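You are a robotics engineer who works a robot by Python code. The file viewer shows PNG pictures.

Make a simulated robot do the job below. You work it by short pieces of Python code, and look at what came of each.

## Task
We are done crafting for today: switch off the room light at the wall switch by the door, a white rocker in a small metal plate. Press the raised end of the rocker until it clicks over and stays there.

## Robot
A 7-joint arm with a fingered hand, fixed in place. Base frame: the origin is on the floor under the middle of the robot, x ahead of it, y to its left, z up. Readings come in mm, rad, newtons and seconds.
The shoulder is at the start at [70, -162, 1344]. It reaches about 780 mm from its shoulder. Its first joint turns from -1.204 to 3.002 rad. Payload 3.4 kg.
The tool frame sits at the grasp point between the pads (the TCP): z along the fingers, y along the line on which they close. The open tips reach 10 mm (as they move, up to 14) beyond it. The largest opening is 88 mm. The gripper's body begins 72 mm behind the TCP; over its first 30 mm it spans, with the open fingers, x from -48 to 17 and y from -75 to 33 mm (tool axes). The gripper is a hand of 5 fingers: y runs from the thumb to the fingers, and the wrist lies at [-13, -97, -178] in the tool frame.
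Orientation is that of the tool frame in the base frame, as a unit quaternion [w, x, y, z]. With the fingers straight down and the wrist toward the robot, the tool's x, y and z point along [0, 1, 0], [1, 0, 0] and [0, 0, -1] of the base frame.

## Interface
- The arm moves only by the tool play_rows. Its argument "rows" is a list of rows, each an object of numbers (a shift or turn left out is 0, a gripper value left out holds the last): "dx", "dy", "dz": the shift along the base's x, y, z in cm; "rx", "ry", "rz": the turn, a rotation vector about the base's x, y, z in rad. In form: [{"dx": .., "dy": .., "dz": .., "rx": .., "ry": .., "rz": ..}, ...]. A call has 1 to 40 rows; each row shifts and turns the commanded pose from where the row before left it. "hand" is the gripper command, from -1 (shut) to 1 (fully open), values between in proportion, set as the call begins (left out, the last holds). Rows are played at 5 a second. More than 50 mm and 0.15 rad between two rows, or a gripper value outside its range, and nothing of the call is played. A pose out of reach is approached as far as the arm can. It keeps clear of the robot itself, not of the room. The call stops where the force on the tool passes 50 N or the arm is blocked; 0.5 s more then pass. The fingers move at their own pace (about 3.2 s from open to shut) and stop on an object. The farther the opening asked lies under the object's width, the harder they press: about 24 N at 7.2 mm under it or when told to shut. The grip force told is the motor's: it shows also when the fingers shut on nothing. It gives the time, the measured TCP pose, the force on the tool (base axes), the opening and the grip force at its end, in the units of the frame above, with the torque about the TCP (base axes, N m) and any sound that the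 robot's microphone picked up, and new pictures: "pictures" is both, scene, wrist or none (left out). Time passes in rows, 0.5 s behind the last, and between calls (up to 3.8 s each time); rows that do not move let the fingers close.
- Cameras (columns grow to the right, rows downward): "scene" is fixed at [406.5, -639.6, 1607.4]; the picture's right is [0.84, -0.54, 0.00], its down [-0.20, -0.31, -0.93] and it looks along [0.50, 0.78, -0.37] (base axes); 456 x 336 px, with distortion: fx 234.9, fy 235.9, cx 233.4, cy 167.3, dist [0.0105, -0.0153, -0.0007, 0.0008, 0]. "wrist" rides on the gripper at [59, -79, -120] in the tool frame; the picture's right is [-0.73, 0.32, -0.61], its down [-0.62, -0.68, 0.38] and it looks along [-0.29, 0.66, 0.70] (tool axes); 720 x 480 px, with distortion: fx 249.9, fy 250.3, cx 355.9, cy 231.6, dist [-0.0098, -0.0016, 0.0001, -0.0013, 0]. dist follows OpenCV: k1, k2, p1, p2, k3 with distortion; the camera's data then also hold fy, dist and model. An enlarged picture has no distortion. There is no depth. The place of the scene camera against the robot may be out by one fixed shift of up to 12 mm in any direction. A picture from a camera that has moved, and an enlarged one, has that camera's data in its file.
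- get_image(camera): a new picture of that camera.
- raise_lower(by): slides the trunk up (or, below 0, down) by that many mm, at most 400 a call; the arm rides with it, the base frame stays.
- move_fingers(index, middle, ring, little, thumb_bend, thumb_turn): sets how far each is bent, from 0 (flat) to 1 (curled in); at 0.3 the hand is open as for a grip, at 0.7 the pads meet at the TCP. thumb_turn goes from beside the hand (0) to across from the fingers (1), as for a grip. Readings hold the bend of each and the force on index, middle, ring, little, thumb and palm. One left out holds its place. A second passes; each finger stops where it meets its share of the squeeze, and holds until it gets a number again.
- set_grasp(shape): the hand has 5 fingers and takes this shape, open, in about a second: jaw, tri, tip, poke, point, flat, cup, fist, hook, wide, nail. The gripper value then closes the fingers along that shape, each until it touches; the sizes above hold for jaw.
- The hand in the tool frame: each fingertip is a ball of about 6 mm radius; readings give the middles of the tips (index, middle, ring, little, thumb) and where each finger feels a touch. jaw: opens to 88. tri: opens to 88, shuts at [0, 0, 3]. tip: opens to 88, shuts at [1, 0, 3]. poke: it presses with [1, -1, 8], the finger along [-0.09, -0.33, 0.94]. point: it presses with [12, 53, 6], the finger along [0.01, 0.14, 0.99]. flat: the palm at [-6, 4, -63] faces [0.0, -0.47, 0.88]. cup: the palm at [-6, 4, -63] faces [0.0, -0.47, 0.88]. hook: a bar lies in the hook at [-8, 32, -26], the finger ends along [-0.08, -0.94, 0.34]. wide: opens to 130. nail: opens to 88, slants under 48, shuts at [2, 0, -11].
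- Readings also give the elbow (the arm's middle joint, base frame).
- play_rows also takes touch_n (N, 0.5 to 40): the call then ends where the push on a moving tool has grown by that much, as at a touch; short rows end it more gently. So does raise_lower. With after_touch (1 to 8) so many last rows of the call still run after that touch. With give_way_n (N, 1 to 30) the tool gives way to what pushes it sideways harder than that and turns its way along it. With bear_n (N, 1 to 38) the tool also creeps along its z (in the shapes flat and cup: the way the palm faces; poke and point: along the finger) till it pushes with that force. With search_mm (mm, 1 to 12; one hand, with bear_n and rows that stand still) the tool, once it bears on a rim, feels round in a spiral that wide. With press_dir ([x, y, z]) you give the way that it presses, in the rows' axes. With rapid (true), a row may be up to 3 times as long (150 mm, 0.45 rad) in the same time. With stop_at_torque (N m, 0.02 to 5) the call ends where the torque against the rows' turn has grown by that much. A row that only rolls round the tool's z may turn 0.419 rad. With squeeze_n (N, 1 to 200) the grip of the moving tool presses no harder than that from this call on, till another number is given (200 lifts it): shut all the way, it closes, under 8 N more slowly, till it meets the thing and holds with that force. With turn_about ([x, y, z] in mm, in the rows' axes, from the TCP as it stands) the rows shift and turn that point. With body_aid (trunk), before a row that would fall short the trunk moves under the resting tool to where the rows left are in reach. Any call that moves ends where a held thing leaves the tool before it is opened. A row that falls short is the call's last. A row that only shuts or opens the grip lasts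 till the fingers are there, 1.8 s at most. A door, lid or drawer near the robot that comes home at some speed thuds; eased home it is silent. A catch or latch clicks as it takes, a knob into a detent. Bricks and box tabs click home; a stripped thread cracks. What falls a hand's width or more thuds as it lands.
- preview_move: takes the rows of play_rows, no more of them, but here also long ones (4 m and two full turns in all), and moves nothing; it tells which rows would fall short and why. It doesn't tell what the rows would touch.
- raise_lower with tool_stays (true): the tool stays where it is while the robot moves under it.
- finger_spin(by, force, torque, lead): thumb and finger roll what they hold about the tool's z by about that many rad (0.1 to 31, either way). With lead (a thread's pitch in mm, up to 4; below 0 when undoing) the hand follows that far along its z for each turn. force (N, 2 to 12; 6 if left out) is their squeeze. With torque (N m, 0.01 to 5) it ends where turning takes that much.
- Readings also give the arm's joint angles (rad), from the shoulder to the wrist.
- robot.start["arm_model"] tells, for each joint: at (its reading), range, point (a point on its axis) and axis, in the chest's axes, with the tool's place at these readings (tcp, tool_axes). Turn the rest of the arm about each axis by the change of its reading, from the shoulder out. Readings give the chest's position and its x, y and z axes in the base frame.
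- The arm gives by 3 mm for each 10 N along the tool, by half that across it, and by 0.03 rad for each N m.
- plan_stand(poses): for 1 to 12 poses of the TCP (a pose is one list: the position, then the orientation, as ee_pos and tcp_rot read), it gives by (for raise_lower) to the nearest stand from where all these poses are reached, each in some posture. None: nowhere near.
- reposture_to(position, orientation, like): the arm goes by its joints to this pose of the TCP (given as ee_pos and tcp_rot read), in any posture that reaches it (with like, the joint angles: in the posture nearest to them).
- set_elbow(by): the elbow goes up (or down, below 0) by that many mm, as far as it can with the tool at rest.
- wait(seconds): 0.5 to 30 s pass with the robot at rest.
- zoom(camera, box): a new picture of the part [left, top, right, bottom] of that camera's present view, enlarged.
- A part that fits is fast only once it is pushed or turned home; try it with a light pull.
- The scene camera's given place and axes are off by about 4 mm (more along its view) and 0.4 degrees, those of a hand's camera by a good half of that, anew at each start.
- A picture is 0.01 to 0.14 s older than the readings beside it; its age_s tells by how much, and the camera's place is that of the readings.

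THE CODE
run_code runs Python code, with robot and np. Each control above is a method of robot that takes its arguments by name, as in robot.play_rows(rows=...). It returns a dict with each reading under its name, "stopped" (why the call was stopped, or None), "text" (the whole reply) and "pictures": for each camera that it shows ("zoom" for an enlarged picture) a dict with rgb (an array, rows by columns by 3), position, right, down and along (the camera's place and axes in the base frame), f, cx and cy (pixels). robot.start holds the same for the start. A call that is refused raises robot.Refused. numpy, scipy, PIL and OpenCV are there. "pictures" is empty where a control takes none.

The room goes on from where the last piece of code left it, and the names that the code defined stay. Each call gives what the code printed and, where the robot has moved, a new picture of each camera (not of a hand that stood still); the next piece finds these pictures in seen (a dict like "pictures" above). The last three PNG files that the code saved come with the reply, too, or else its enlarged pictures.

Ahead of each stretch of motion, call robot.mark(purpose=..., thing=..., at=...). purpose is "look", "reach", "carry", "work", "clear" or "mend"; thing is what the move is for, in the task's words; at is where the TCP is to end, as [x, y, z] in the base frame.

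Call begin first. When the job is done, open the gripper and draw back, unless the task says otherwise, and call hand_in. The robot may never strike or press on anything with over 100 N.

Request:
begin()

```text
The code runs in /workdir/runs/start0.
clock: 0.0
ee_pos: [382.0, 101.9, 1316.0]
tcp_rot: [-0.001, 0.706, 0.708, 0.001]
contact_force: [0.6, -0.5, 0.1]
wrist_torque: [-0.04, -0.02, 0.0]
opening: 87.8
finger_force: 0.0
shape: jaw
bend: [0.3, 0.3, 0.3, 0.3, 0.3, 0.97]
finger forces: [0.0, 0.0, 0.0, 0.0, 0.1, 0.0]
fingertips: [[4.2, 48.4, 1.6], [-9.0, 50.0, 2.9], [-22.9, 50.2, 0.7], [-36.1, 48.1, -15.9], [0.3, -49.6, 1.1]]
joint angles: [2.328, 0.106, -1.709, 1.981, 1.623, -1.41, 1.862]
elbow: [297.0, -164.0, 1552.5]
trunk travel left (down, up): [-830.0, 110.0]
chest position: [1.6, -0.9, 1344.9]
chest axes: [[1.0, 0.0, -0.0006], [0.0, 1.0, 0.0006], [0.0006, -0.0006, 1.0]]
at 0 s; pictures: scene, wrist
```

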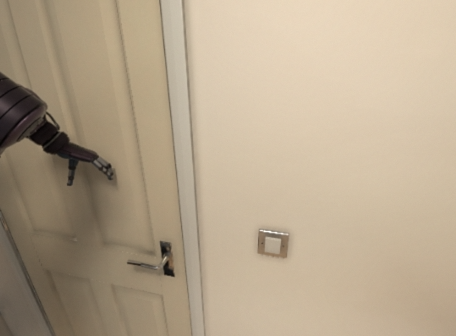

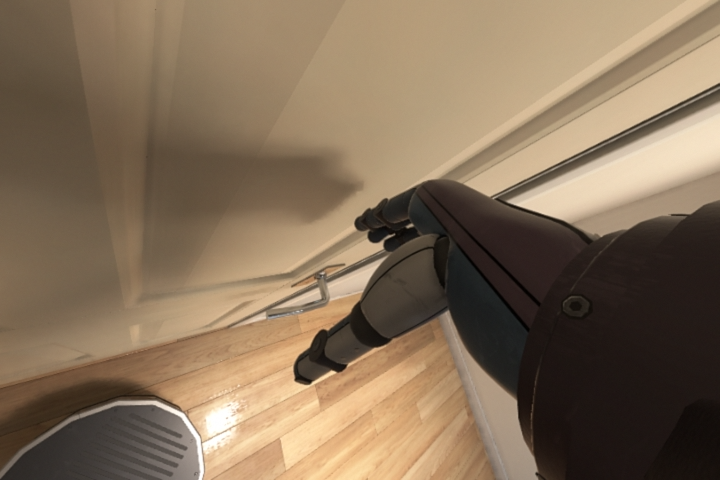

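```python
import numpy as np
from PIL import Image
s=robot.start
print({k:v for k,v in s.items() if k not in('pictures','text')})
for c,p in s['pictures'].items():
    print(c,{k:v for k,v in p.items() if k!='rgb'})
z=robot.zoom(camera='scene',box=[245,215,305,270])
print(z['text'])
print({k:v for k,v in z['pictures']['zoom'].items() if k!='rgb'})
z2=robot.zoom(camera='scene',box=[110,200,320,336])
```

```text
{'stopped': None, 'clock': 0.0, 'ee_pos': [382.0, 101.9, 1316.0], 'tcp_rot': [-0.001, 0.706, 0.708, 0.001], 'contact_force': [0.6, -0.5, 0.1], 'wrist_torque': [-0.04, -0.02, 0.0], 'opening': 87.8, 'finger_force': 0.0, 'shape': 'jaw', 'bend': [0.3, 0.3, 0.3, 0.3, 0.3, 0.97], 'finger forces': [0.0, 0.0, 0.0, 0.0, 0.1, 0.0], 'fingertips': [[4.2, 48.4, 1.6], [-9.0, 50.0, 2.9], [-22.9, 50.2, 0.7], [-36.1, 48.1, -15.9], [0.3, -49.6, 1.1]], 'joint angles': [2.328, 0.106, -1.709, 1.981, 1.623, -1.41, 1.862], 'elbow': [297.0, -164.0, 1552.5], 'trunk travel left (down, up)': [-830.0, 110.0], 'chest position': [1.6, -0.9, 1344.9], 'chest axes': [[1.0, 0.0, -0.0006], [0.0, 1.0, 0.0006], [0.0006, -0.0006, 1.0]], 'arm_model': {'at': [2.32792, 0.10577, -1.70903, 1.9806, 1.62281, -1.40988, 1.86296], 'range': [[-1.15192, 2.96706], [-0.40143, 2.56563], [-2.56563, 2.56563], [0.03491, 2.51327], [-2.86234, 2.86234], [-1.41372, 1.41372], [-3.00197, 3.00197]], 'point': [[69.2, -94.3, 0.1], [69.2, -160.8, 0.1], [136.2, -170.5, 63.5], [297.2, -165.2, 210.5], [307.1, -77.8, 203.1], [283.8, 90.0, 150.0], [316.9, 90.1, 106.1]], 'axis': [[0.0, -1.0, 0.0006], [0.6872, -0.0005, -0.7264], [0.7224, -0.1051, 0.6835], [-0.6701, 0.1375, 0.7294], [-0.1313, 0.9452, -0.2988], [0.7644, 0.2885, 0.5766], [0.6021, 0.0007, -0.7984]], 'slides': [False, False, False, False, False, False, False], 'tcp': [380.7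, 102.7, -27.8], 'tool_axes': [[-0.0008, 1.0, 0.0003], [1.0, 0.0008, 0.0003], [0.0003, 0.0003, -1.0]]}}
scene {'position': array([ 406.5, -639.6, 1607.4]), 'right': array([ 0.8436, -0.537 ,  0.    ]), 'down': array([-0.2001, -0.3143, -0.928 ]), 'along': array([ 0.4984,  0.7829, -0.3725]), 'f': 234.9, 'cx': 233.4, 'cy': 167.3, 'fy': 235.9, 'dist': array([ 0.0105, -0.0153, -0.0007,  0.0008,  0.    ]), 'model': 'radial', 'age_s': 0.035}
wrist {'position': array([ 304. ,  160.9, 1436.4]), 'right': array([ 0.3241, -0.7258,  0.6067]), 'down': array([-0.682 , -0.6238, -0.3818]), 'along': array([ 0.6556, -0.2901, -0.6971]), 'f': 249.9, 'cx': 355.9, 'cy': 231.6, 'fy': 250.3, 'dist': array([-0.0098, -0.0016,  0.0001, -0.0013,  0.    ]), 'model': 'radial', 'age_s': 0.024}
6.10 times; it has an f, cx and cy of its own
{'position': array([ 406.5, -639.6, 1607.4]), 'right': array([ 0.8436, -0.537 ,  0.    ]), 'down': array([-0.2001, -0.3143, -0.928 ]), 'along': array([ 0.4984,  0.7829, -0.3725]), 'f': 1432.8, 'cx': -25.4, 'cy': -289.8, 'age_s': 0.035}
at 0 s; pictures: 002_zoom.png, 003_zoom.png
```

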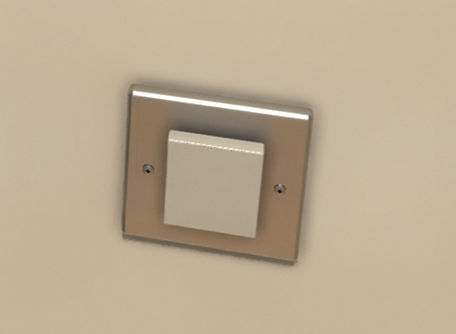

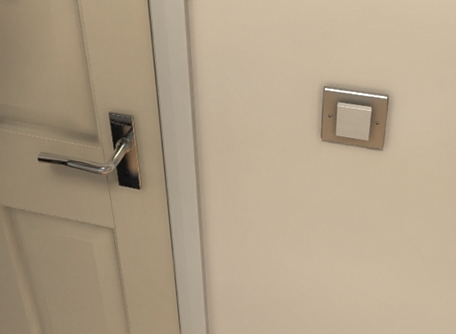

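```python
zs_sw=z['pictures']['zoom']
za=robot.zoom(camera='scene',box=[120,230,190,285])['pictures']['zoom']
zb=robot.zoom(camera='wrist',box=[250,250,370,330])['pictures']['zoom']
zc=robot.zoom(camera='wrist',box=[400,50,720,480])['pictures']['zoom']
for p in (za,zb,zc): print({k:v for k,v in p.items() if k!='rgb'}, p['rgb'].shape)
```

```text
{'position': array([ 406.5, -639.6, 1607.4]), 'right': array([ 0.8436, -0.537 ,  0.    ]), 'down': array([-0.2001, -0.3143, -0.928 ]), 'along': array([ 0.4984,  0.7829, -0.3725]), 'f': 1430.6, 'cx': 705.7, 'cy': -380.4, 'age_s': 0.035} (334, 456, 3)
{'position': array([ 304. ,  160.9, 1436.4]), 'right': array([ 0.3241, -0.7258,  0.6067]), 'down': array([-0.682 , -0.6238, -0.3818]), 'along': array([ 0.6556, -0.2901, -0.6971]), 'f': 1497.2, 'cx': 635.2, 'cy': -109.1, 'age_s': 0.024} (482, 720, 3)
{'position': array([ 304. ,  160.9, 1436.4]), 'right': array([ 0.3241, -0.7258,  0.6067]), 'down': array([-0.682 , -0.6238, -0.3818]), 'along': array([ 0.6556, -0.2901, -0.6971]), 'f': 265.7, 'cx': 296.4, 'cy': 202.2, 'age_s': 0.024} (482, 720, 3)
at 0 s; pictures: 004_zoom.png, 005_zoom.png, 006_zoom.png
```

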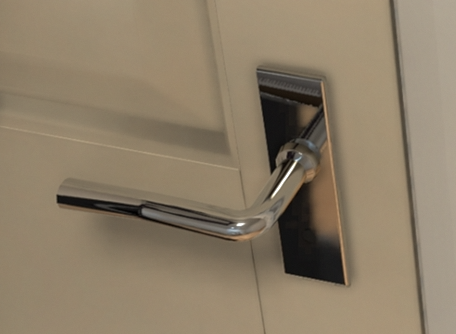

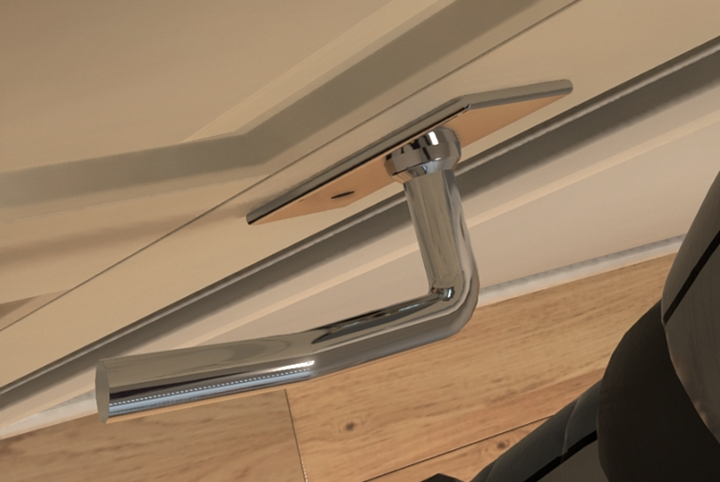

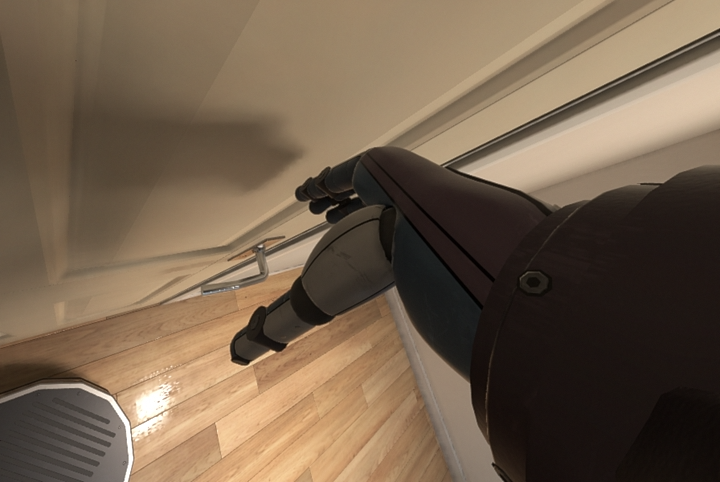

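```python
def ray(p,u,v):
    f=p['f']; fy=p.get('fy',f)
    x=(u-p['cx'])/f; y=(v-p['cy'])/fy
    if 'dist' in p:
        import cv2
        K=np.array([[f,0,p['cx']],[0,fy,p['cy']],[0,0,1]])
        x,y=cv2.undistortPoints(np.array([[[u,v]]],float),K,np.array(p['dist'],float))[0,0]
    d=x*np.array(p['right'])+y*np.array(p['down'])+np.array(p['along'])
    return np.array(p['position'],float),d/np.linalg.norm(d)
def tri(*rs):
    A=np.zeros((3,3));b=np.zeros(3)
    for o,d in rs:
        M=np.eye(3)-np.outer(d,d);A+=M;b+=M@o
    X=np.linalg.solve(A,b)
    return X,[np.linalg.norm(np.cross(X-o,d)) for o,d in rs]
np.set_printoptions(precision=3,suppress=True)
for n,a,b in [('plate TL',(257,68),(466,101)),('plate TR',(324,80),(571,88)),('plate BL',(285,274),(249,221)),('end',(62,194),(102,391)),('bend',(250,224),(455,310))]:
    print(n,tri(ray(za,*a),ray(zb,*b)))
# switch plate corners
for n,a in [('TL',(131,85)),('TR',(313,109)),('BR',(296,263)),('BL',(123,236)),('screwL',(148,169)),('screwR',(280,188))]:
    print(n,ray(zs_sw,*a)[1])
w=s['pictures']['wrist']
def onz(p,u,v,z):
    o,d=ray(p,u,v);return o+d*(z-o[2])/d[2]
for uv in [(0,387),(100,360),(225,328),(300,309),(355,295),(440,320),(470,400),(497,478)]:
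    print(uv,onz(w,*uv,0))
```

```text
plate TL (array([ 537.093,   32.812, 1081.04 ]), [np.float64(5.2689812780358665), np.float64(5.268981278035665)])
plate TR (array([ 564.949,    3.701, 1080.271]), [np.float64(5.665371661656738), np.float64(5.665371661656871)])
plate BL (array([535.889,  32.249, 932.819]), [np.float64(5.082169204155789), np.float64(5.082169204155663)])
end (array([ 432.864,   65.54 , 1020.974]), [np.float64(4.052869121730773), np.float64(4.052869121730712)])
bend (array([ 511.097,  -16.468, 1023.872]), [np.float64(6.288628047784742), np.float64(6.288628047784736)])
TL [ 0.518  0.618 -0.592]
TR [ 0.603  0.534 -0.593]
BR [ 0.557  0.494 -0.667]
BL [ 0.479  0.572 -0.666]
screwL [ 0.508  0.584 -0.634]
screwR [ 0.569  0.524 -0.634]
(0, 387) [102.443 454.995   0.   ]
(100, 360) [271.363 290.596   0.   ]
(225, 328) [578.28  -24.513   0.   ]
(300, 309) [ 865.965 -323.653    0.   ]
(355, 295) [1173.09  -643.267    0.   ]
(440, 320) [ 1502.62  -1570.986     0.   ]
(470, 400) [ 1031.38  -2065.446     0.   ]
(497, 478) [  617.556 -2462.809     0.   ]
at 0 s; pictures: none, as the robot has not moved
```

```python
from scipy.spatial.transform import Rotation as Rot
im=Image.fromarray(zs_sw['rgb'].astype(np.uint8)).crop((110,70,330,280)).resize((880,840),Image.BICUBIC); im.save('sw.png')
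n=np.array([0.716,0.698,0]);n/=np.linalg.norm(n); t=np.array([n[1],-n[0],0]); up=np.array([0,0,1.])
def onwall(p,u,v,D):
    o,d=ray(p,u,v);X=o+d*(D-n@o)/(n@d);return X
for nm,a in [('TL',(131,93)),('TR',(311,118)),('BR',(296,263)),('BL',(123,236)),('screwL',(148,169)),('screwR',(280,188))]:
    X=onwall(zs_sw,*a,392);print(nm,X,t@X)
Rt=np.array([up,t,n]).T
def q(R):
    x,y,z_,w_=Rot.from_matrix(R).as_quat();return [w_,x,y,z_]
C=onwall(zs_sw,214,178.5,392);print(C)
r=robot.plan_stand(poses=[list(C-n*80)+q(Rt),list(C+n*15)+q(Rt)]);print(r['text'])
```

```text
TL [ 760.035 -218.069 1198.956] 686.6897371220336
TR [ 816.429 -275.918 1199.322] 767.4782602245209
BR [ 816.564 -276.056 1116.652] 767.6716802922969
BL [ 759.706 -217.732 1115.827] 686.2187410603799
screwL [ 766.794 -225.003 1157.615] 696.3727774924458
screwR [ 809.156 -268.457 1158.335] 757.0589488238136
[ 788.185 -246.945 1157.979]
by: None
at 0 s; pictures: scene, wrist, sw.png
```

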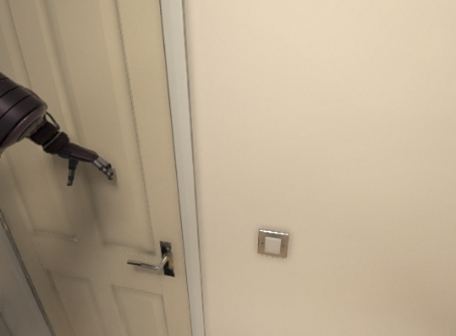

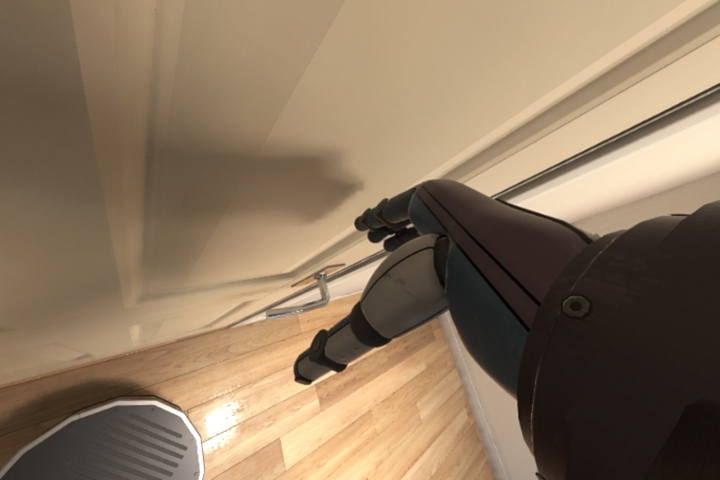

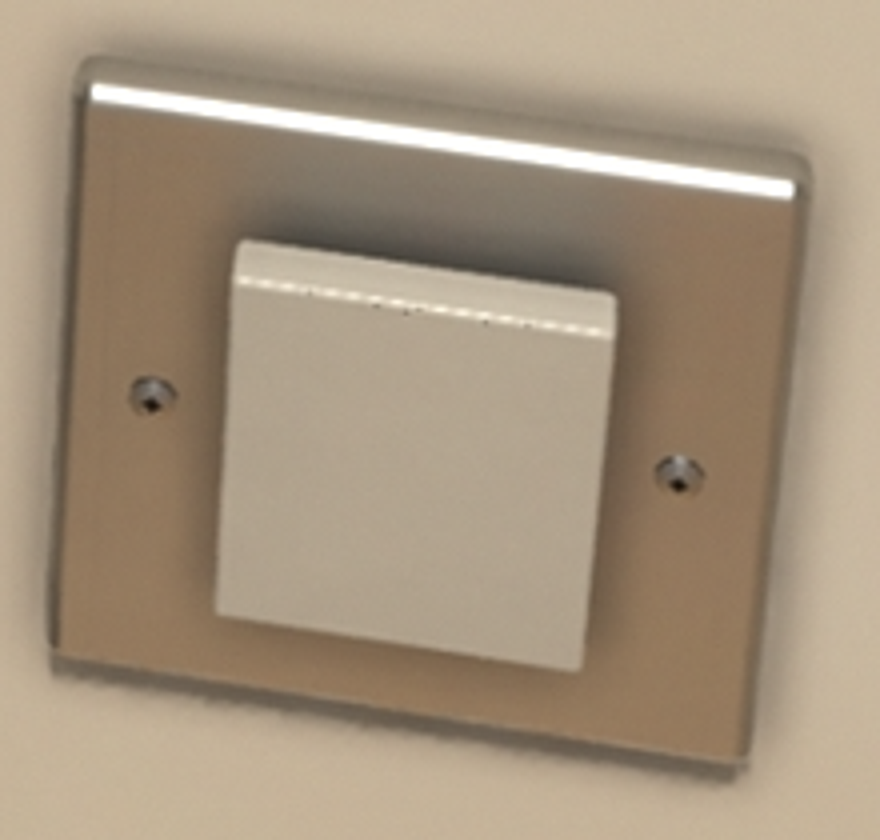

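```python
am=s['arm_model']
P=np.array(am['point']);A=np.array(am['axis']);A/=np.linalg.norm(A,axis=1)[:,None];q0=np.array(am['at']);rng=np.array(am['range'])
tcp0=np.array(am['tcp']);R0m=np.array(am['tool_axes']).T
chest=np.array(s['chest position'])
def fk(qq,dz=0):
    R=np.eye(3);T=np.zeros(3);pts=[]
    for i in range(7):
        pts.append(R@P[i]+T+chest+[0,0,dz])
        Ri=Rot.from_rotvec(A[i]*(qq[i]-q0[i])).as_matrix()
        T=T+R@(P[i]-Ri@P[i]);R=R@Ri
    return R@tcp0+T+chest+[0,0,dz],R@R0m,np.array(pts)
for e in [0.035,0.2,0.4,0.6,0.8,1.0]:
    qq=q0.copy();qq[3]=e;p_,R_,pts=fk(qq);print(e,np.linalg.norm(pts[5]-pts[1]))
print(R0m.T@(P[5]-tcp0),R0m.T@A[6])
for off in [-80,-40,-20,0,15]:
    print(off,robot.plan_stand(poses=[list(C+n*off)+q(Rt)])['text'])
```

```text
0.035 570.9382989403734
0.2 572.8918642647487
0.4 570.0721310360402
0.6 561.5967386641059
0.8 547.5522362208173
1.0 528.0823058149832
[ -12.569  -96.857 -177.833] [-0.     0.602  0.799]
-80 by: -200.0
-40 by: -200.0
-20 by: -200.0
0 by: -200.0
15 by: None
at 0 s; pictures: scene, wrist
```

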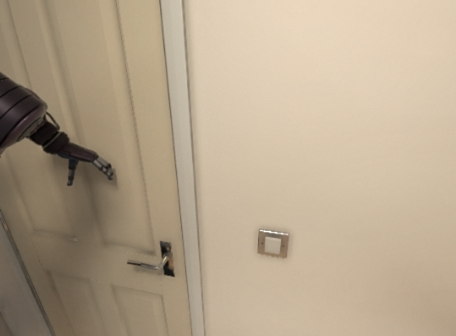

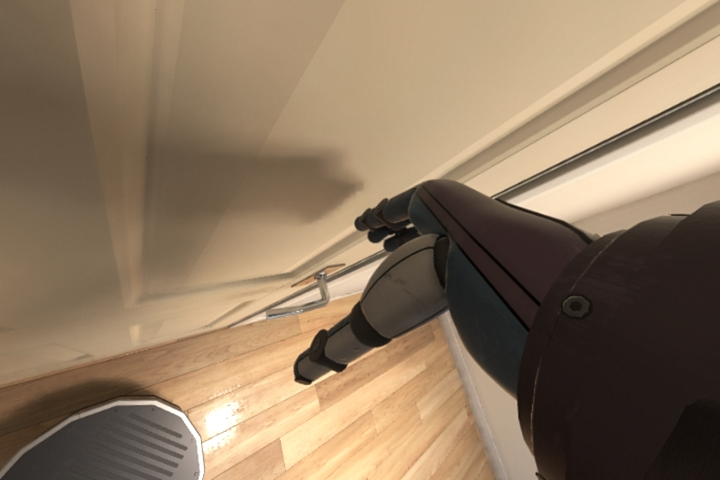

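```python
TIP=np.array([12,53,6.])
def Rq(qw): return Rot.from_quat([qw[1],qw[2],qw[3],qw[0]]).as_matrix()
Rg=Rot.from_rotvec(-up*np.radians(4)).as_matrix()@Rot.from_rotvec(-t*np.radians(12)).as_matrix()@Rt
print(Rg.T)
p0=np.array(s['ee_pos']);Rs=Rq(s['tcp_rot'])
pg=C-n*65-Rg@TIP
print(pg)
def path(p0,R0,p1,R1,N,bulge=np.zeros(3)):
    rv=Rot.from_matrix(R1@R0.T).as_rotvec()
    rows=[];pp=p0;sp=0;poses=[]
    for i in range(1,N+1):
        u=i/N;sv=u*u*(3-2*u)
        p=p0+(p1-p0)*sv+bulge*4*sv*(1-sv)
        d=(p-pp)/10;r=rv*(sv-sp)
        rows.append(dict(dx=float(d[0]),dy=float(d[1]),dz=float(d[2]),rx=float(r[0]),ry=float(r[1]),rz=float(r[2])))
        poses.append((p,Rot.from_rotvec(rv*sv).as_matrix()@R0))
        pp=p;sp=sv
    return rows,poses
rows,poses=path(p0,Rs,pg,Rg,22,-n*45)
box=np.array([[x,y,z_] for x in(-48,20) for y in(-57,62) for z_ in(-109,9)])
for p,R in poses: print(p, round(float(((box@R.T+p)@n).max())), p+R@np.array([-13,-97,-178]))
ext=[dict(dx=float(n[0]*2),dy=float(n[1]*2),dz=-0.4)]*4
print(robot.preview_move(rows=rows+ext)['text'])
print(robot.plan_stand(poses=[list(pg)+q(Rg),list(pg+n*80-up*16)+q(Rg)])['text'])
```

```text
[[ 0.159  0.134  0.978]
 [ 0.646 -0.763  0.   ]
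 [ 0.746  0.632 -0.208]]
[ 701.001 -257.286 1147.488]
[ 383.147   98.99  1314.987] 402 [ 285.497   84.285 1492.498]
[ 386.498   90.676 1312.075] 398 [ 286.857   73.339 1488.238]
[ 391.973   77.635 1307.454] 393 [ 289.135   56.238 1481.318]
[ 399.548   60.6   1301.314] 386 [ 292.398   34.037 1471.829]
[ 409.224   40.326 1293.844] 377 [ 296.752    7.855 1459.849]
[ 421.005   17.572 1285.235] 369 [ 302.324  -21.161 1445.474]
[ 434.873   -6.923 1275.676] 360 [ 309.253  -51.876 1428.846]
[ 450.774  -32.457 1265.358] 351 [ 317.671  -83.203 1410.169]
[ 468.601  -58.38  1254.47 ] 343 [ 327.685 -114.144 1389.728]
[ 488.184  -84.102 1243.202] 336 [ 339.356 -143.822 1367.885]
[ 509.278 -109.105 1231.744] 330 [ 352.678 -171.513 1345.074]
[ 531.564 -132.947 1220.286] 325 [ 367.554 -196.665 1321.788]
[ 554.643 -155.26  1209.019] 322 [ 383.781 -218.91  1298.556]
[ 578.039 -175.754 1198.131] 320 [ 401.039 -238.059 1275.92 ]
[ 601.204 -194.207 1187.812] 320 [ 418.884 -254.09  1254.411]
[ 623.526 -210.461 1178.254] 321 [ 436.752 -267.125 1234.526]
[ 644.34  -224.408 1169.644] 322 [ 453.976 -277.39  1216.722]
[ 662.945 -235.978 1162.175] 325 [ 469.808 -285.184 1201.402]
[ 678.618 -245.119 1156.034] 331 [ 483.449 -290.829 1188.926]
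[ 690.639 -251.778 1151.413] 335 [ 494.094 -294.632 1179.62 ]
[ 698.313 -255.877 1148.501] 338 [ 500.97  -296.835 1173.798]
[ 701.001 -257.286 1147.488] 339 [ 503.392 -297.567 1171.781]
every row is in reach
fingertips at the last pose, as now bent (base frame): [[792.0, -237.0, 1136.0], [791.0, -239.0, 1122.0], [787.0, -242.0, 1109.0], [771.0, -253.0, 1100.0], [726.0, -162.0, 1131.0]]
by: -200.0
at 0 s; pictures: scene, wrist
```

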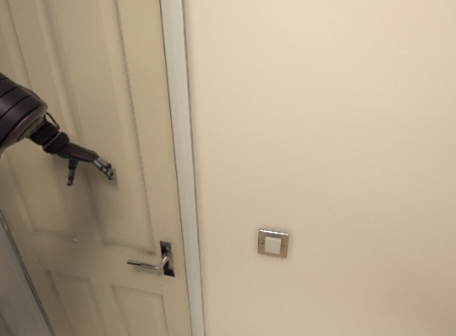

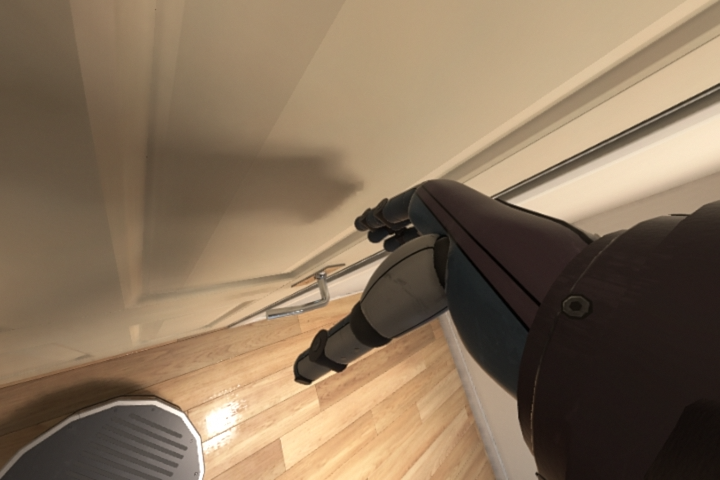

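```python
robot.mark(purpose='reach',thing='light switch rocker',at=[float(v) for v in pg])
r=robot.play_rows(rows=rows);print(r['text'])
if r['stopped'] is None:
    r=robot.set_grasp(shape='point');print(r['text'])
```

```text
clock: 5.7
ee_pos: [698.4, -258.0, 1149.0]
tcp_rot: [-0.218, 0.729, 0.268, 0.591]
contact_force: [-0.9, 0.4, -0.2]
wrist_torque: [0.01, -0.03, 0.0]
opening: 87.8
finger_force: 0.0
shape: jaw
bend: [0.3, 0.3, 0.3, 0.3, 0.3, 0.97]
finger forces: [0.0, 0.0, 0.0, 0.1, 0.0, 0.1]
fingertips: [[4.2, 48.4, 1.6], [-9.0, 50.0, 2.9], [-22.9, 50.2, 0.7], [-36.1, 48.1, -15.9], [0.3, -49.6, 1.1]]
joint angles: [0.89, 0.841, -1.045, 1.346, -0.236, -0.36, 2.878]
elbow: [254.4, -373.1, 1211.9]
joints allow a turn about the tool's z of: [1.92, -0.349]
trunk travel left (down, up): [-830.0, 110.0]
chest position: [1.3, -3.4, 1344.9]
chest axes: [[1.0, 0.0, -0.0008], [0.0, 1.0, 0.002], [0.0008, -0.002, 1.0]]
clock: 7.2
ee_pos: [698.5, -257.9, 1149.0]
tcp_rot: [-0.218, 0.729, 0.268, 0.591]
contact_force: [-0.2, -0.1, -0.2]
wrist_torque: [0.01, 0.0, 0.03]
opening: 0.0
finger_force: 0.1
shape: point
bend: [0.26, 0.97, 0.97, 0.95, 0.98, 0.61]
finger forces: [0.0, 0.0, 0.1, 0.1, 0.1, 0.0]
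fingertips: [[11.1, 53.2, 1.0], [-8.3, -5.7, -43.6], [-21.3, -8.4, -47.8], [-30.5, -8.9, -50.2], [14.6, 27.1, -21.9]]
joint angles: [0.89, 0.841, -1.045, 1.346, -0.236, -0.36, 2.88]
elbow: [254.4, -373.1, 1211.9]
trunk travel left (down, up): [-830.0, 110.0]
chest position: [1.4, -3.3, 1344.9]
chest axes: [[1.0, 0.0, -0.0009], [0.0, 1.0, 0.002], [0.0009, -0.002, 1.0]]
at 7 s; pictures: scene, wrist
```

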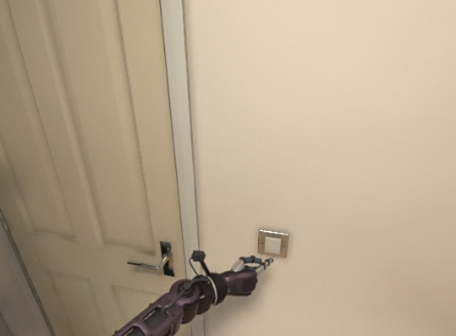

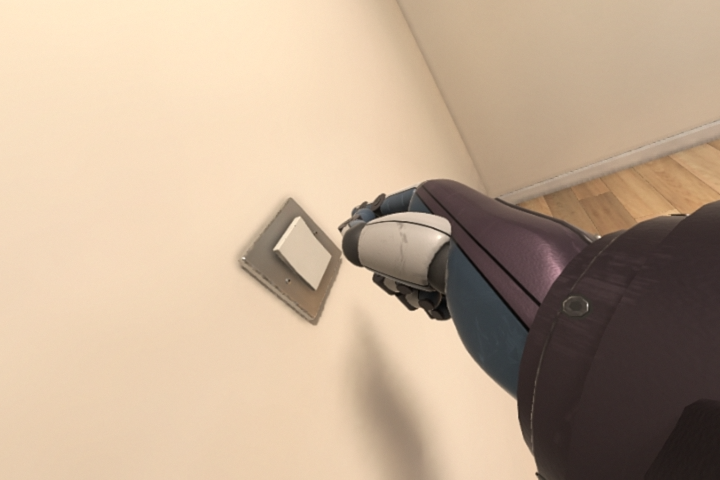

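```python
zw=robot.zoom(camera='wrist',box=[230,190,360,330])['pictures']['zoom']
zw2=robot.zoom(camera='wrist',box=[245,212,365,294])['pictures']['zoom']
zs2=robot.zoom(camera='scene',box=[240,220,305,275])['pictures']['zoom']
for p in (zw,zw2,zs2): print({k:v for k,v in p.items() if k!='rgb'}, p['rgb'].shape)
```

```text
{'position': array([ 567. , -266.1, 1231.1]), 'right': array([-0.356, -0.728, -0.585]), 'down': array([-0.256,  0.678, -0.689]), 'along': array([ 0.898, -0.095, -0.429]), 'f': 860.1, 'cx': 569.8, 'cy': 143.1, 'age_s': 0.038} (482, 720, 3)
{'position': array([ 567. , -266.1, 1231.1]), 'right': array([-0.356, -0.728, -0.585]), 'down': array([-0.256,  0.678, -0.689]), 'along': array([ 0.898, -0.095, -0.429]), 'f': 1470.1, 'cx': 659.3, 'cy': 115.0, 'age_s': 0.038} (482, 720, 3)
{'position': array([ 406.5, -639.6, 1607.4]), 'right': array([ 0.844, -0.537,  0.   ]), 'down': array([-0.2  , -0.314, -0.928]), 'along': array([ 0.498,  0.783, -0.372]), 'f': 1432.8, 'cx': -10.2, 'cy': -319.6, 'age_s': 0.048} (334, 456, 3)
at 7 s; pictures: 021_zoom.png, 022_zoom.png, 023_zoom.png
```

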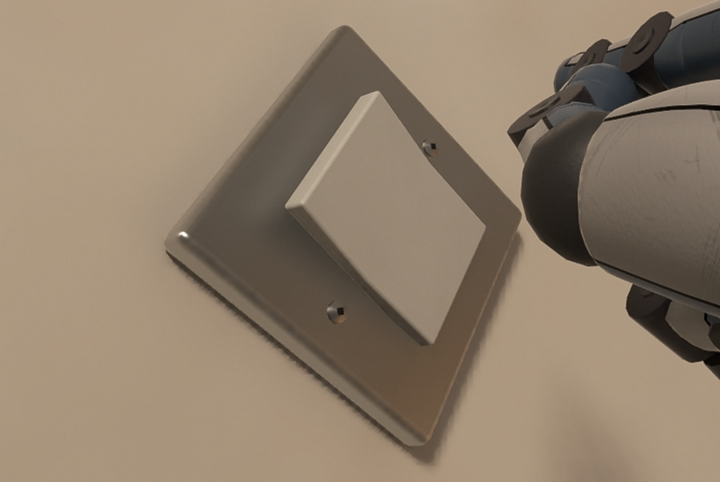

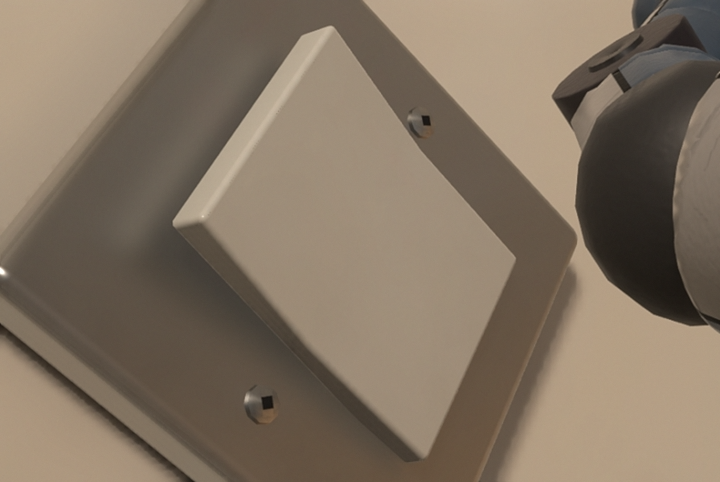

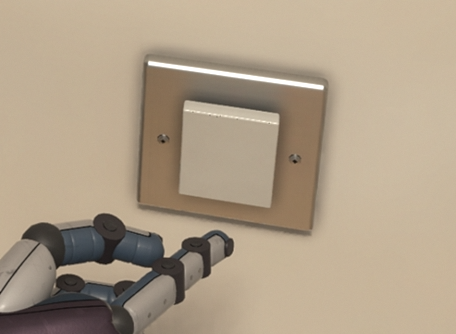

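```python
pe=np.array(r['ee_pos']);Re=Rq(r['tcp_rot'])
tipc=pe+Re@np.array(r['fingertips'][0]);print('tip',tipc,n@tipc,t@tipc)
def proj(p,X):
    d=X-p['position'];return np.array([p['cx']+p['f']*(d@p['right'])/(d@p['along']),p['cy']+p.get('fy',p['f'])*(d@p['down'])/(d@p['along'])])
print('tip in scene zoom',proj(zs2,tipc),'thumb',proj(zs2,pe+Re@np.array(r['fingertips'][4])),'wrist',proj(zw,tipc),proj(zw,pe+Re@np.array(r['fingertips'][4])))
pairs=[('TL',(168.3,140.8),(203,219)),('TR',(263.5,153.8),(333,27)),('BR',(255.5,237.8),(515,259)),('BL',(163.8,223.5),(424,458)),('sL',(148,170.3),(266,402)),('sR',(280,189.5),(425,121))]
for nm,a,b in pairs:
    X,e=tri(ray(zs_sw,*a),ray(zw2,*b));print(nm,X,'n',round(n@X,1),'t',round(t@X,1),np.round(e,1))
```

```text
tip [ 735.49  -296.291 1159.598] 319.82260394080583 725.5672781031683
tip in scene zoom [212.478 258.316] thumb [141.479 266.624] wrist [587.258  75.868] [607.76   99.887]
TL [ 776.889 -227.37  1169.458] n 397.6 t 705.1 [1.3 1.3]
TR [ 807.298 -258.879 1169.975] n 397.4 t 748.9 [1.5 1.5]
BR [ 812.398 -253.599 1114.155] n 404.7 t 748.7 [1.7 1.7]
BL [ 781.781 -222.094 1113.817] n 404.8 t 704.8 [1.7 1.7]
sL [ 777.751 -213.263 1141.654] n 408.0 t 695.6 [1.7 1.7]
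sR [ 820.677 -258.688 1142.753] n 407.1 t 758.1 [1.9 1.9]
at 7 s; pictures: none, as the robot has not moved
```

```python
from PIL import ImageDraw
im=Image.fromarray(zs2['rgb'].astype(np.uint8)).crop((110,200,260,310)).resize((900,660),Image.BICUBIC)
d=ImageDraw.Draw(im)
for i in (0,4):
    X=pe+Re@np.array(r['fingertips'][i]);u=(proj(zs2,X)+0.5-[110,200])*6;rad=6*6*zs2['f']/((X-zs2['position'])@zs2['along'])
    d.ellipse([u[0]-rad,u[1]-rad,u[0]+rad,u[1]+rad],outline='red')
    u=u+np.array([8.5,-13])*6
    d.ellipse([u[0]-rad,u[1]-rad,u[0]+rad,u[1]+rad],outline='lime')
im.save('tip.png')
o,dd=ray(zs2,221,245.3);sh=(tipc-o)-dd*((tipc-o)@dd);print(sh)
for nm,a,b in pairs:
    o,dd=ray(zs_sw,*a)
    X,e=tri((o+sh,dd),ray(zw2,*b));print(nm,X,'n',round(n@X,1),'t',round(t@X,1),np.round(e,1))
```

```text
[-4.877 -0.592 -4.129]
TL [ 769.14  -230.05  1170.322] n 390.2 t 701.6 [0.6 0.6]
TR [ 800.29  -260.451 1170.132] n 391.2 t 745.1 [0.6 0.6]
BR [ 805.564 -255.357 1115.223] n 398.6 t 745.2 [0.8 0.8]
BL [ 774.255 -224.932 1115.829] n 397.4 t 701.5 [0.7 0.7]
sL [ 769.642 -216.558 1143.486] n 399.9 t 692.3 [0.4 0.4]
sR [ 813.691 -260.296 1143.322] n 400.9 t 754.4 [0.4 0.4]
at 7 s; pictures: tip.png
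```

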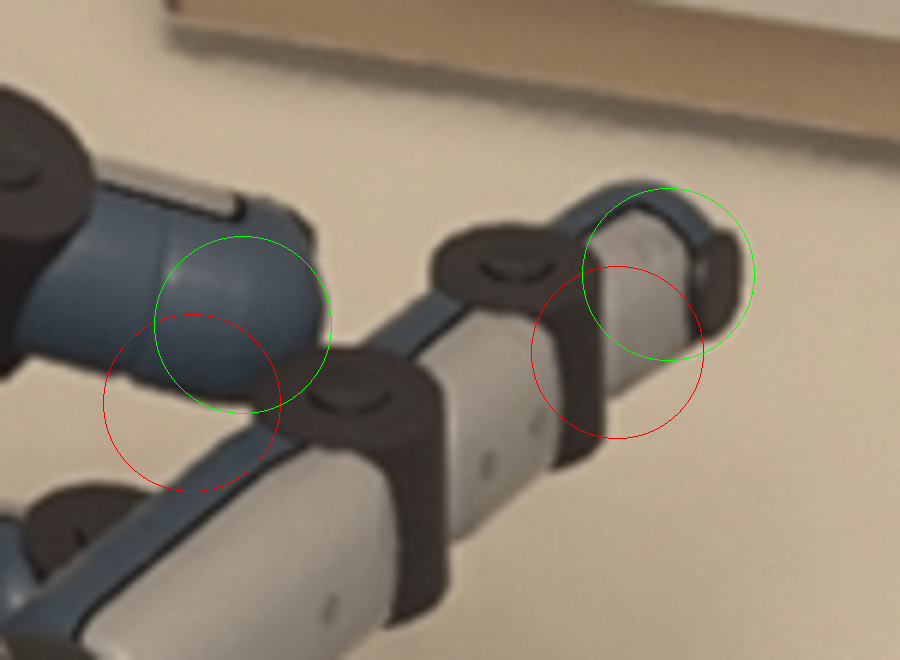

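```python
lat=t*(723.3-t@tipc)+up*(1161.0-tipc[2])
def row(d): return dict(dx=float(d[0]/10),dy=float(d[1]/10),dz=float(d[2]/10))
rows=[row(n*5+lat/11)]*11+[row(n*3.5),row(n*2.5)]+[row(n*1.5)]*14
print(robot.preview_move(rows=rows)['text'])
robot.mark(purpose='work',thing='raised end of the rocker',at=[float(v) for v in pe+lat+n*73])
r=robot.play_rows(rows=rows,touch_n=7);print(r['text'])
pe2=np.array(r['ee_pos']);Re2=Rq(r['tcp_rot']);tp=pe2+Re2@np.array(r['fingertips'][0]);print(tp,n@tp,t@tp)
robot.zoom(camera='wrist',box=[250,130,430,310]);robot.zoom(camera='scene',box=[240,215,305,270])
```

```text
every row is in reach
fingertips at the last pose, as now bent (base frame): [[795.0, -238.0, 1159.0], [720.0, -224.0, 1150.0], [713.0, -226.0, 1138.0], [710.0, -228.0, 1129.0], [761.0, -232.0, 1168.0]]
clock: 12.8
ee_pos: [750.3, -207.5, 1148.3]
tcp_rot: [-0.216, 0.73, 0.26, 0.593]
contact_force: [-5.6, -2.3, -0.9]
wrist_torque: [0.1, -0.04, -0.27]
opening: 0.0
finger_force: 0.0
shape: point
bend: [0.28, 1.0, 1.0, 1.0, 0.99, 0.87]
finger forces: [4.7, 0.0, 0.0, 0.1, 0.1, 0.0]
fingertips: [[12.2, 52.8, -0.2], [-8.0, -6.0, -47.6], [-21.0, -8.8, -53.1], [-30.9, -8.9, -55.8], [14.1, 26.1, -23.2]]
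touch: [[12.8, 54.1, 4.1], -, -, -, -]
joint angles: [0.908, 0.548, -0.846, 1.084, -0.108, -0.337, 2.512]
elbow: [297.0, -303.6, 1188.7]
joints allow a turn about the tool's z of: [1.396, -0.873]
trunk travel left (down, up): [-831.0, 109.0]
chest position: [0.5, -3.5, 1344.0]
chest axes: [[1.0, 0.0001, -0.0001], [-0.0001, 1.0, 0.0024], [0.0001, -0.0024, 1.0]]
heard: click
stopped in row 25: the force on the tool changed by as much as was asked; the commanded pose now lies on the row's line, as far along as the tool got
[ 785.716 -246.837 1159.918] 390.30768819290375 725.2163924370627
at 13 s; pictures: scene, wrist, 026_zoom.png, 027_zoom.png
```

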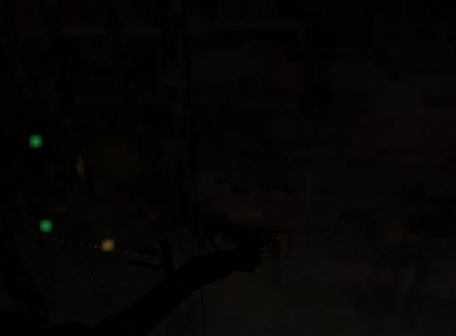

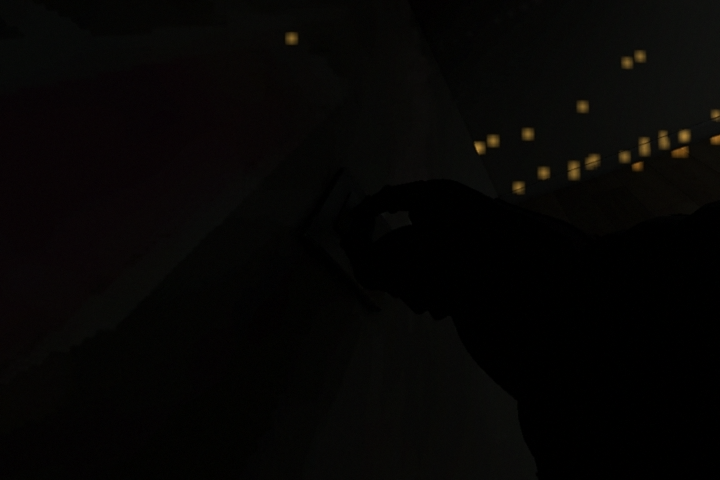

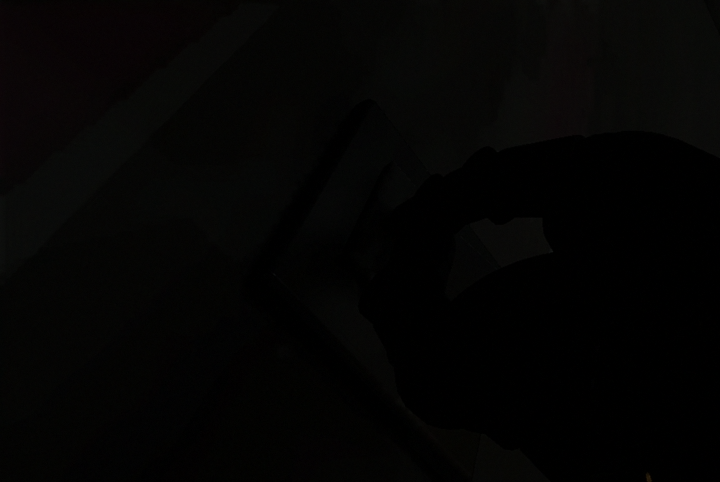

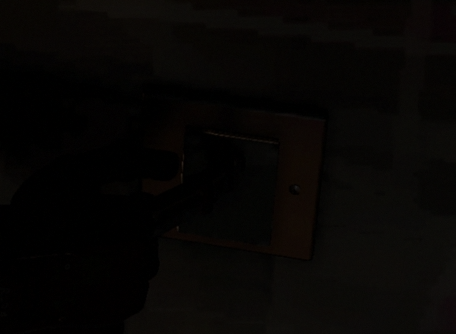

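```python
pb=pe2-n*110
rows,_=path(pe2,Re2,pb,Re2,7)
pv=robot.preview_move(rows=rows)['text'];print(pv)
if 'every row is in reach' in pv:
    robot.mark(purpose='clear',thing='light switch',at=[float(v) for v in pb])
    r=robot.play_rows(rows=rows,hand=1);print(r['text'])
    if r['stopped'] is None:
        r=robot.set_grasp(shape='jaw');print(r['text'])
def bright(cam,box,name,N=4):
    ps=[robot.zoom(camera=cam,box=box)['pictures']['zoom'] for _ in range(N)]
    a=np.mean([p['rgb'].astype(float) for p in ps],0)
    a=np.clip(a/np.percentile(a,99),0,1)*255
    Image.fromarray(a.astype(np.uint8)).save(name);return ps[0]
wv=robot.get_image(camera='wrist')['pictures']['wrist']
u=proj(wv,n*398+t*723.3+up*1143);print(u)
b1=bright('wrist',[int(u[0]-75),int(u[1]-55),int(u[0]+75),int(u[1]+55)],'w_after.png')
b2=bright('scene',[245,215,305,270],'s_after.png')
```

```text
every row is in reach
fingertips at the last pose, as now bent (base frame): [[709.0, -321.0, 1160.0], [632.0, -309.0, 1151.0], [625.0, -312.0, 1139.0], [620.0, -315.0, 1130.0], [675.0, -314.0, 1168.0]]
clock: 14.7
ee_pos: [673.2, -281.8, 1149.3]
tcp_rot: [-0.219, 0.731, 0.267, 0.589]
contact_force: [0.6, 0.7, 0.2]
wrist_torque: [0.01, -0.01, -0.02]
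opening: 0.0
finger_force: 0.1
shape: point
bend: [0.29, 1.0, 1.0, 1.0, 0.99, 0.87]
finger forces: [0.0, 0.0, 0.0, 0.1, 0.1, 0.0]
fingertips: [[10.8, 53.5, 0.5], [-8.0, -6.0, -47.6], [-21.0, -8.8, -53.1], [-30.9, -8.9, -55.8], [14.1, 26.1, -23.2]]
joint angles: [0.682, 0.874, -0.752, 1.445, -0.019, -0.339, 2.536]
elbow: [217.5, -385.5, 1191.0]
joints allow a turn about the tool's z of: [2.094, -1.396]
trunk travel left (down, up): [-831.0, 109.0]
chest position: [1.4, -2.3, 1343.7]
chest axes: [[1.0, 0.0, -0.0008], [0.0, 1.0, 0.002], [0.0008, -0.002, 1.0]]
clock: 15.6
ee_pos: [672.2, -282.0, 1149.6]
tcp_rot: [-0.219, 0.731, 0.267, 0.589]
contact_force: [-0.3, 0.7, 0.2]
wrist_torque: [0.0, -0.01, 0.02]
opening: 81.0
finger_force: 0.0
shape: jaw
bend: [0.3, 0.33, 0.39, 0.42, 0.33, 0.97]
finger forces: [0.0, 0.1, 0.1, 0.0, 0.0, 0.0]
fingertips: [[6.9, 50.1, 1.2], [-8.4, 45.8, 4.5], [-22.9, 40.3, 2.1], [-35.1, 38.4, -11.4], [0.7, -46.2, 1.3]]
joint angles: [0.682, 0.874, -0.752, 1.445, -0.019, -0.337, 2.536]
elbow: [215.8, -387.4, 1188.9]
trunk travel left (down, up): [-831.0, 109.0]
chest position: [1.3, -2.4, 1343.7]
chest axes: [[1.0, 0.0, -0.0008], [0.0, 1.0, 0.0021], [0.0008, -0.0021, 1.0]]
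[282.592 263.654]
at 16 s; pictures: scene, wrist, w_after.png, s_after.png
```

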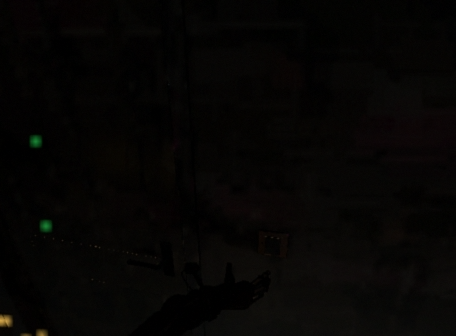

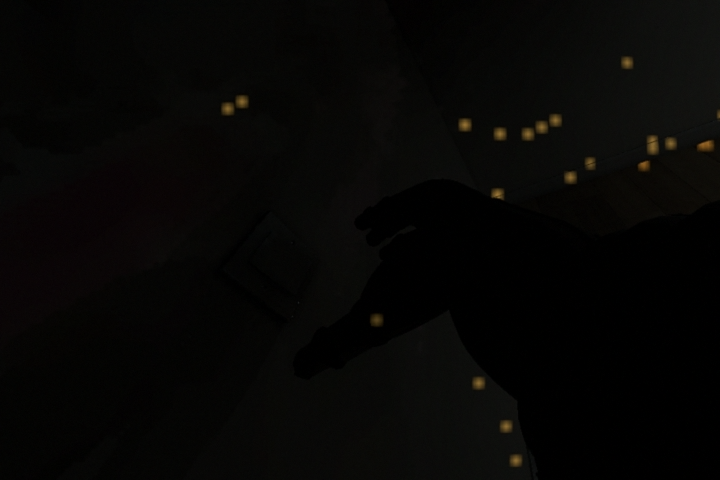

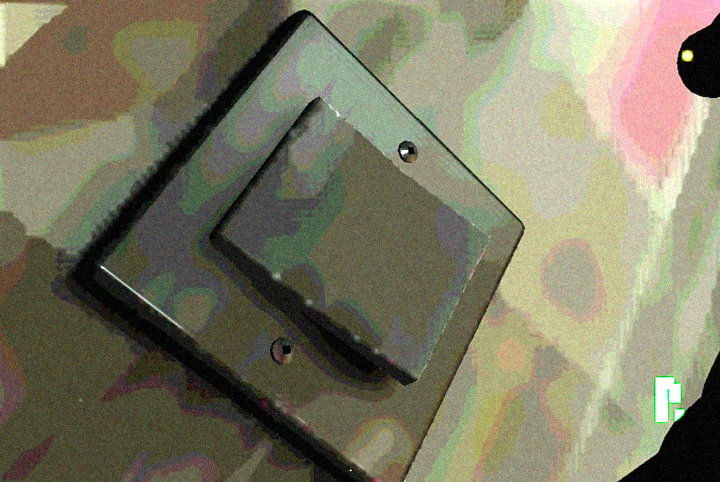

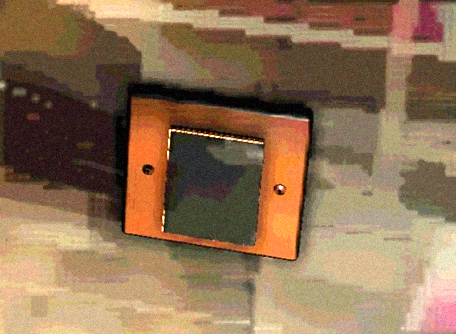

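Request:
hand_in()

```text
Handed in.
```

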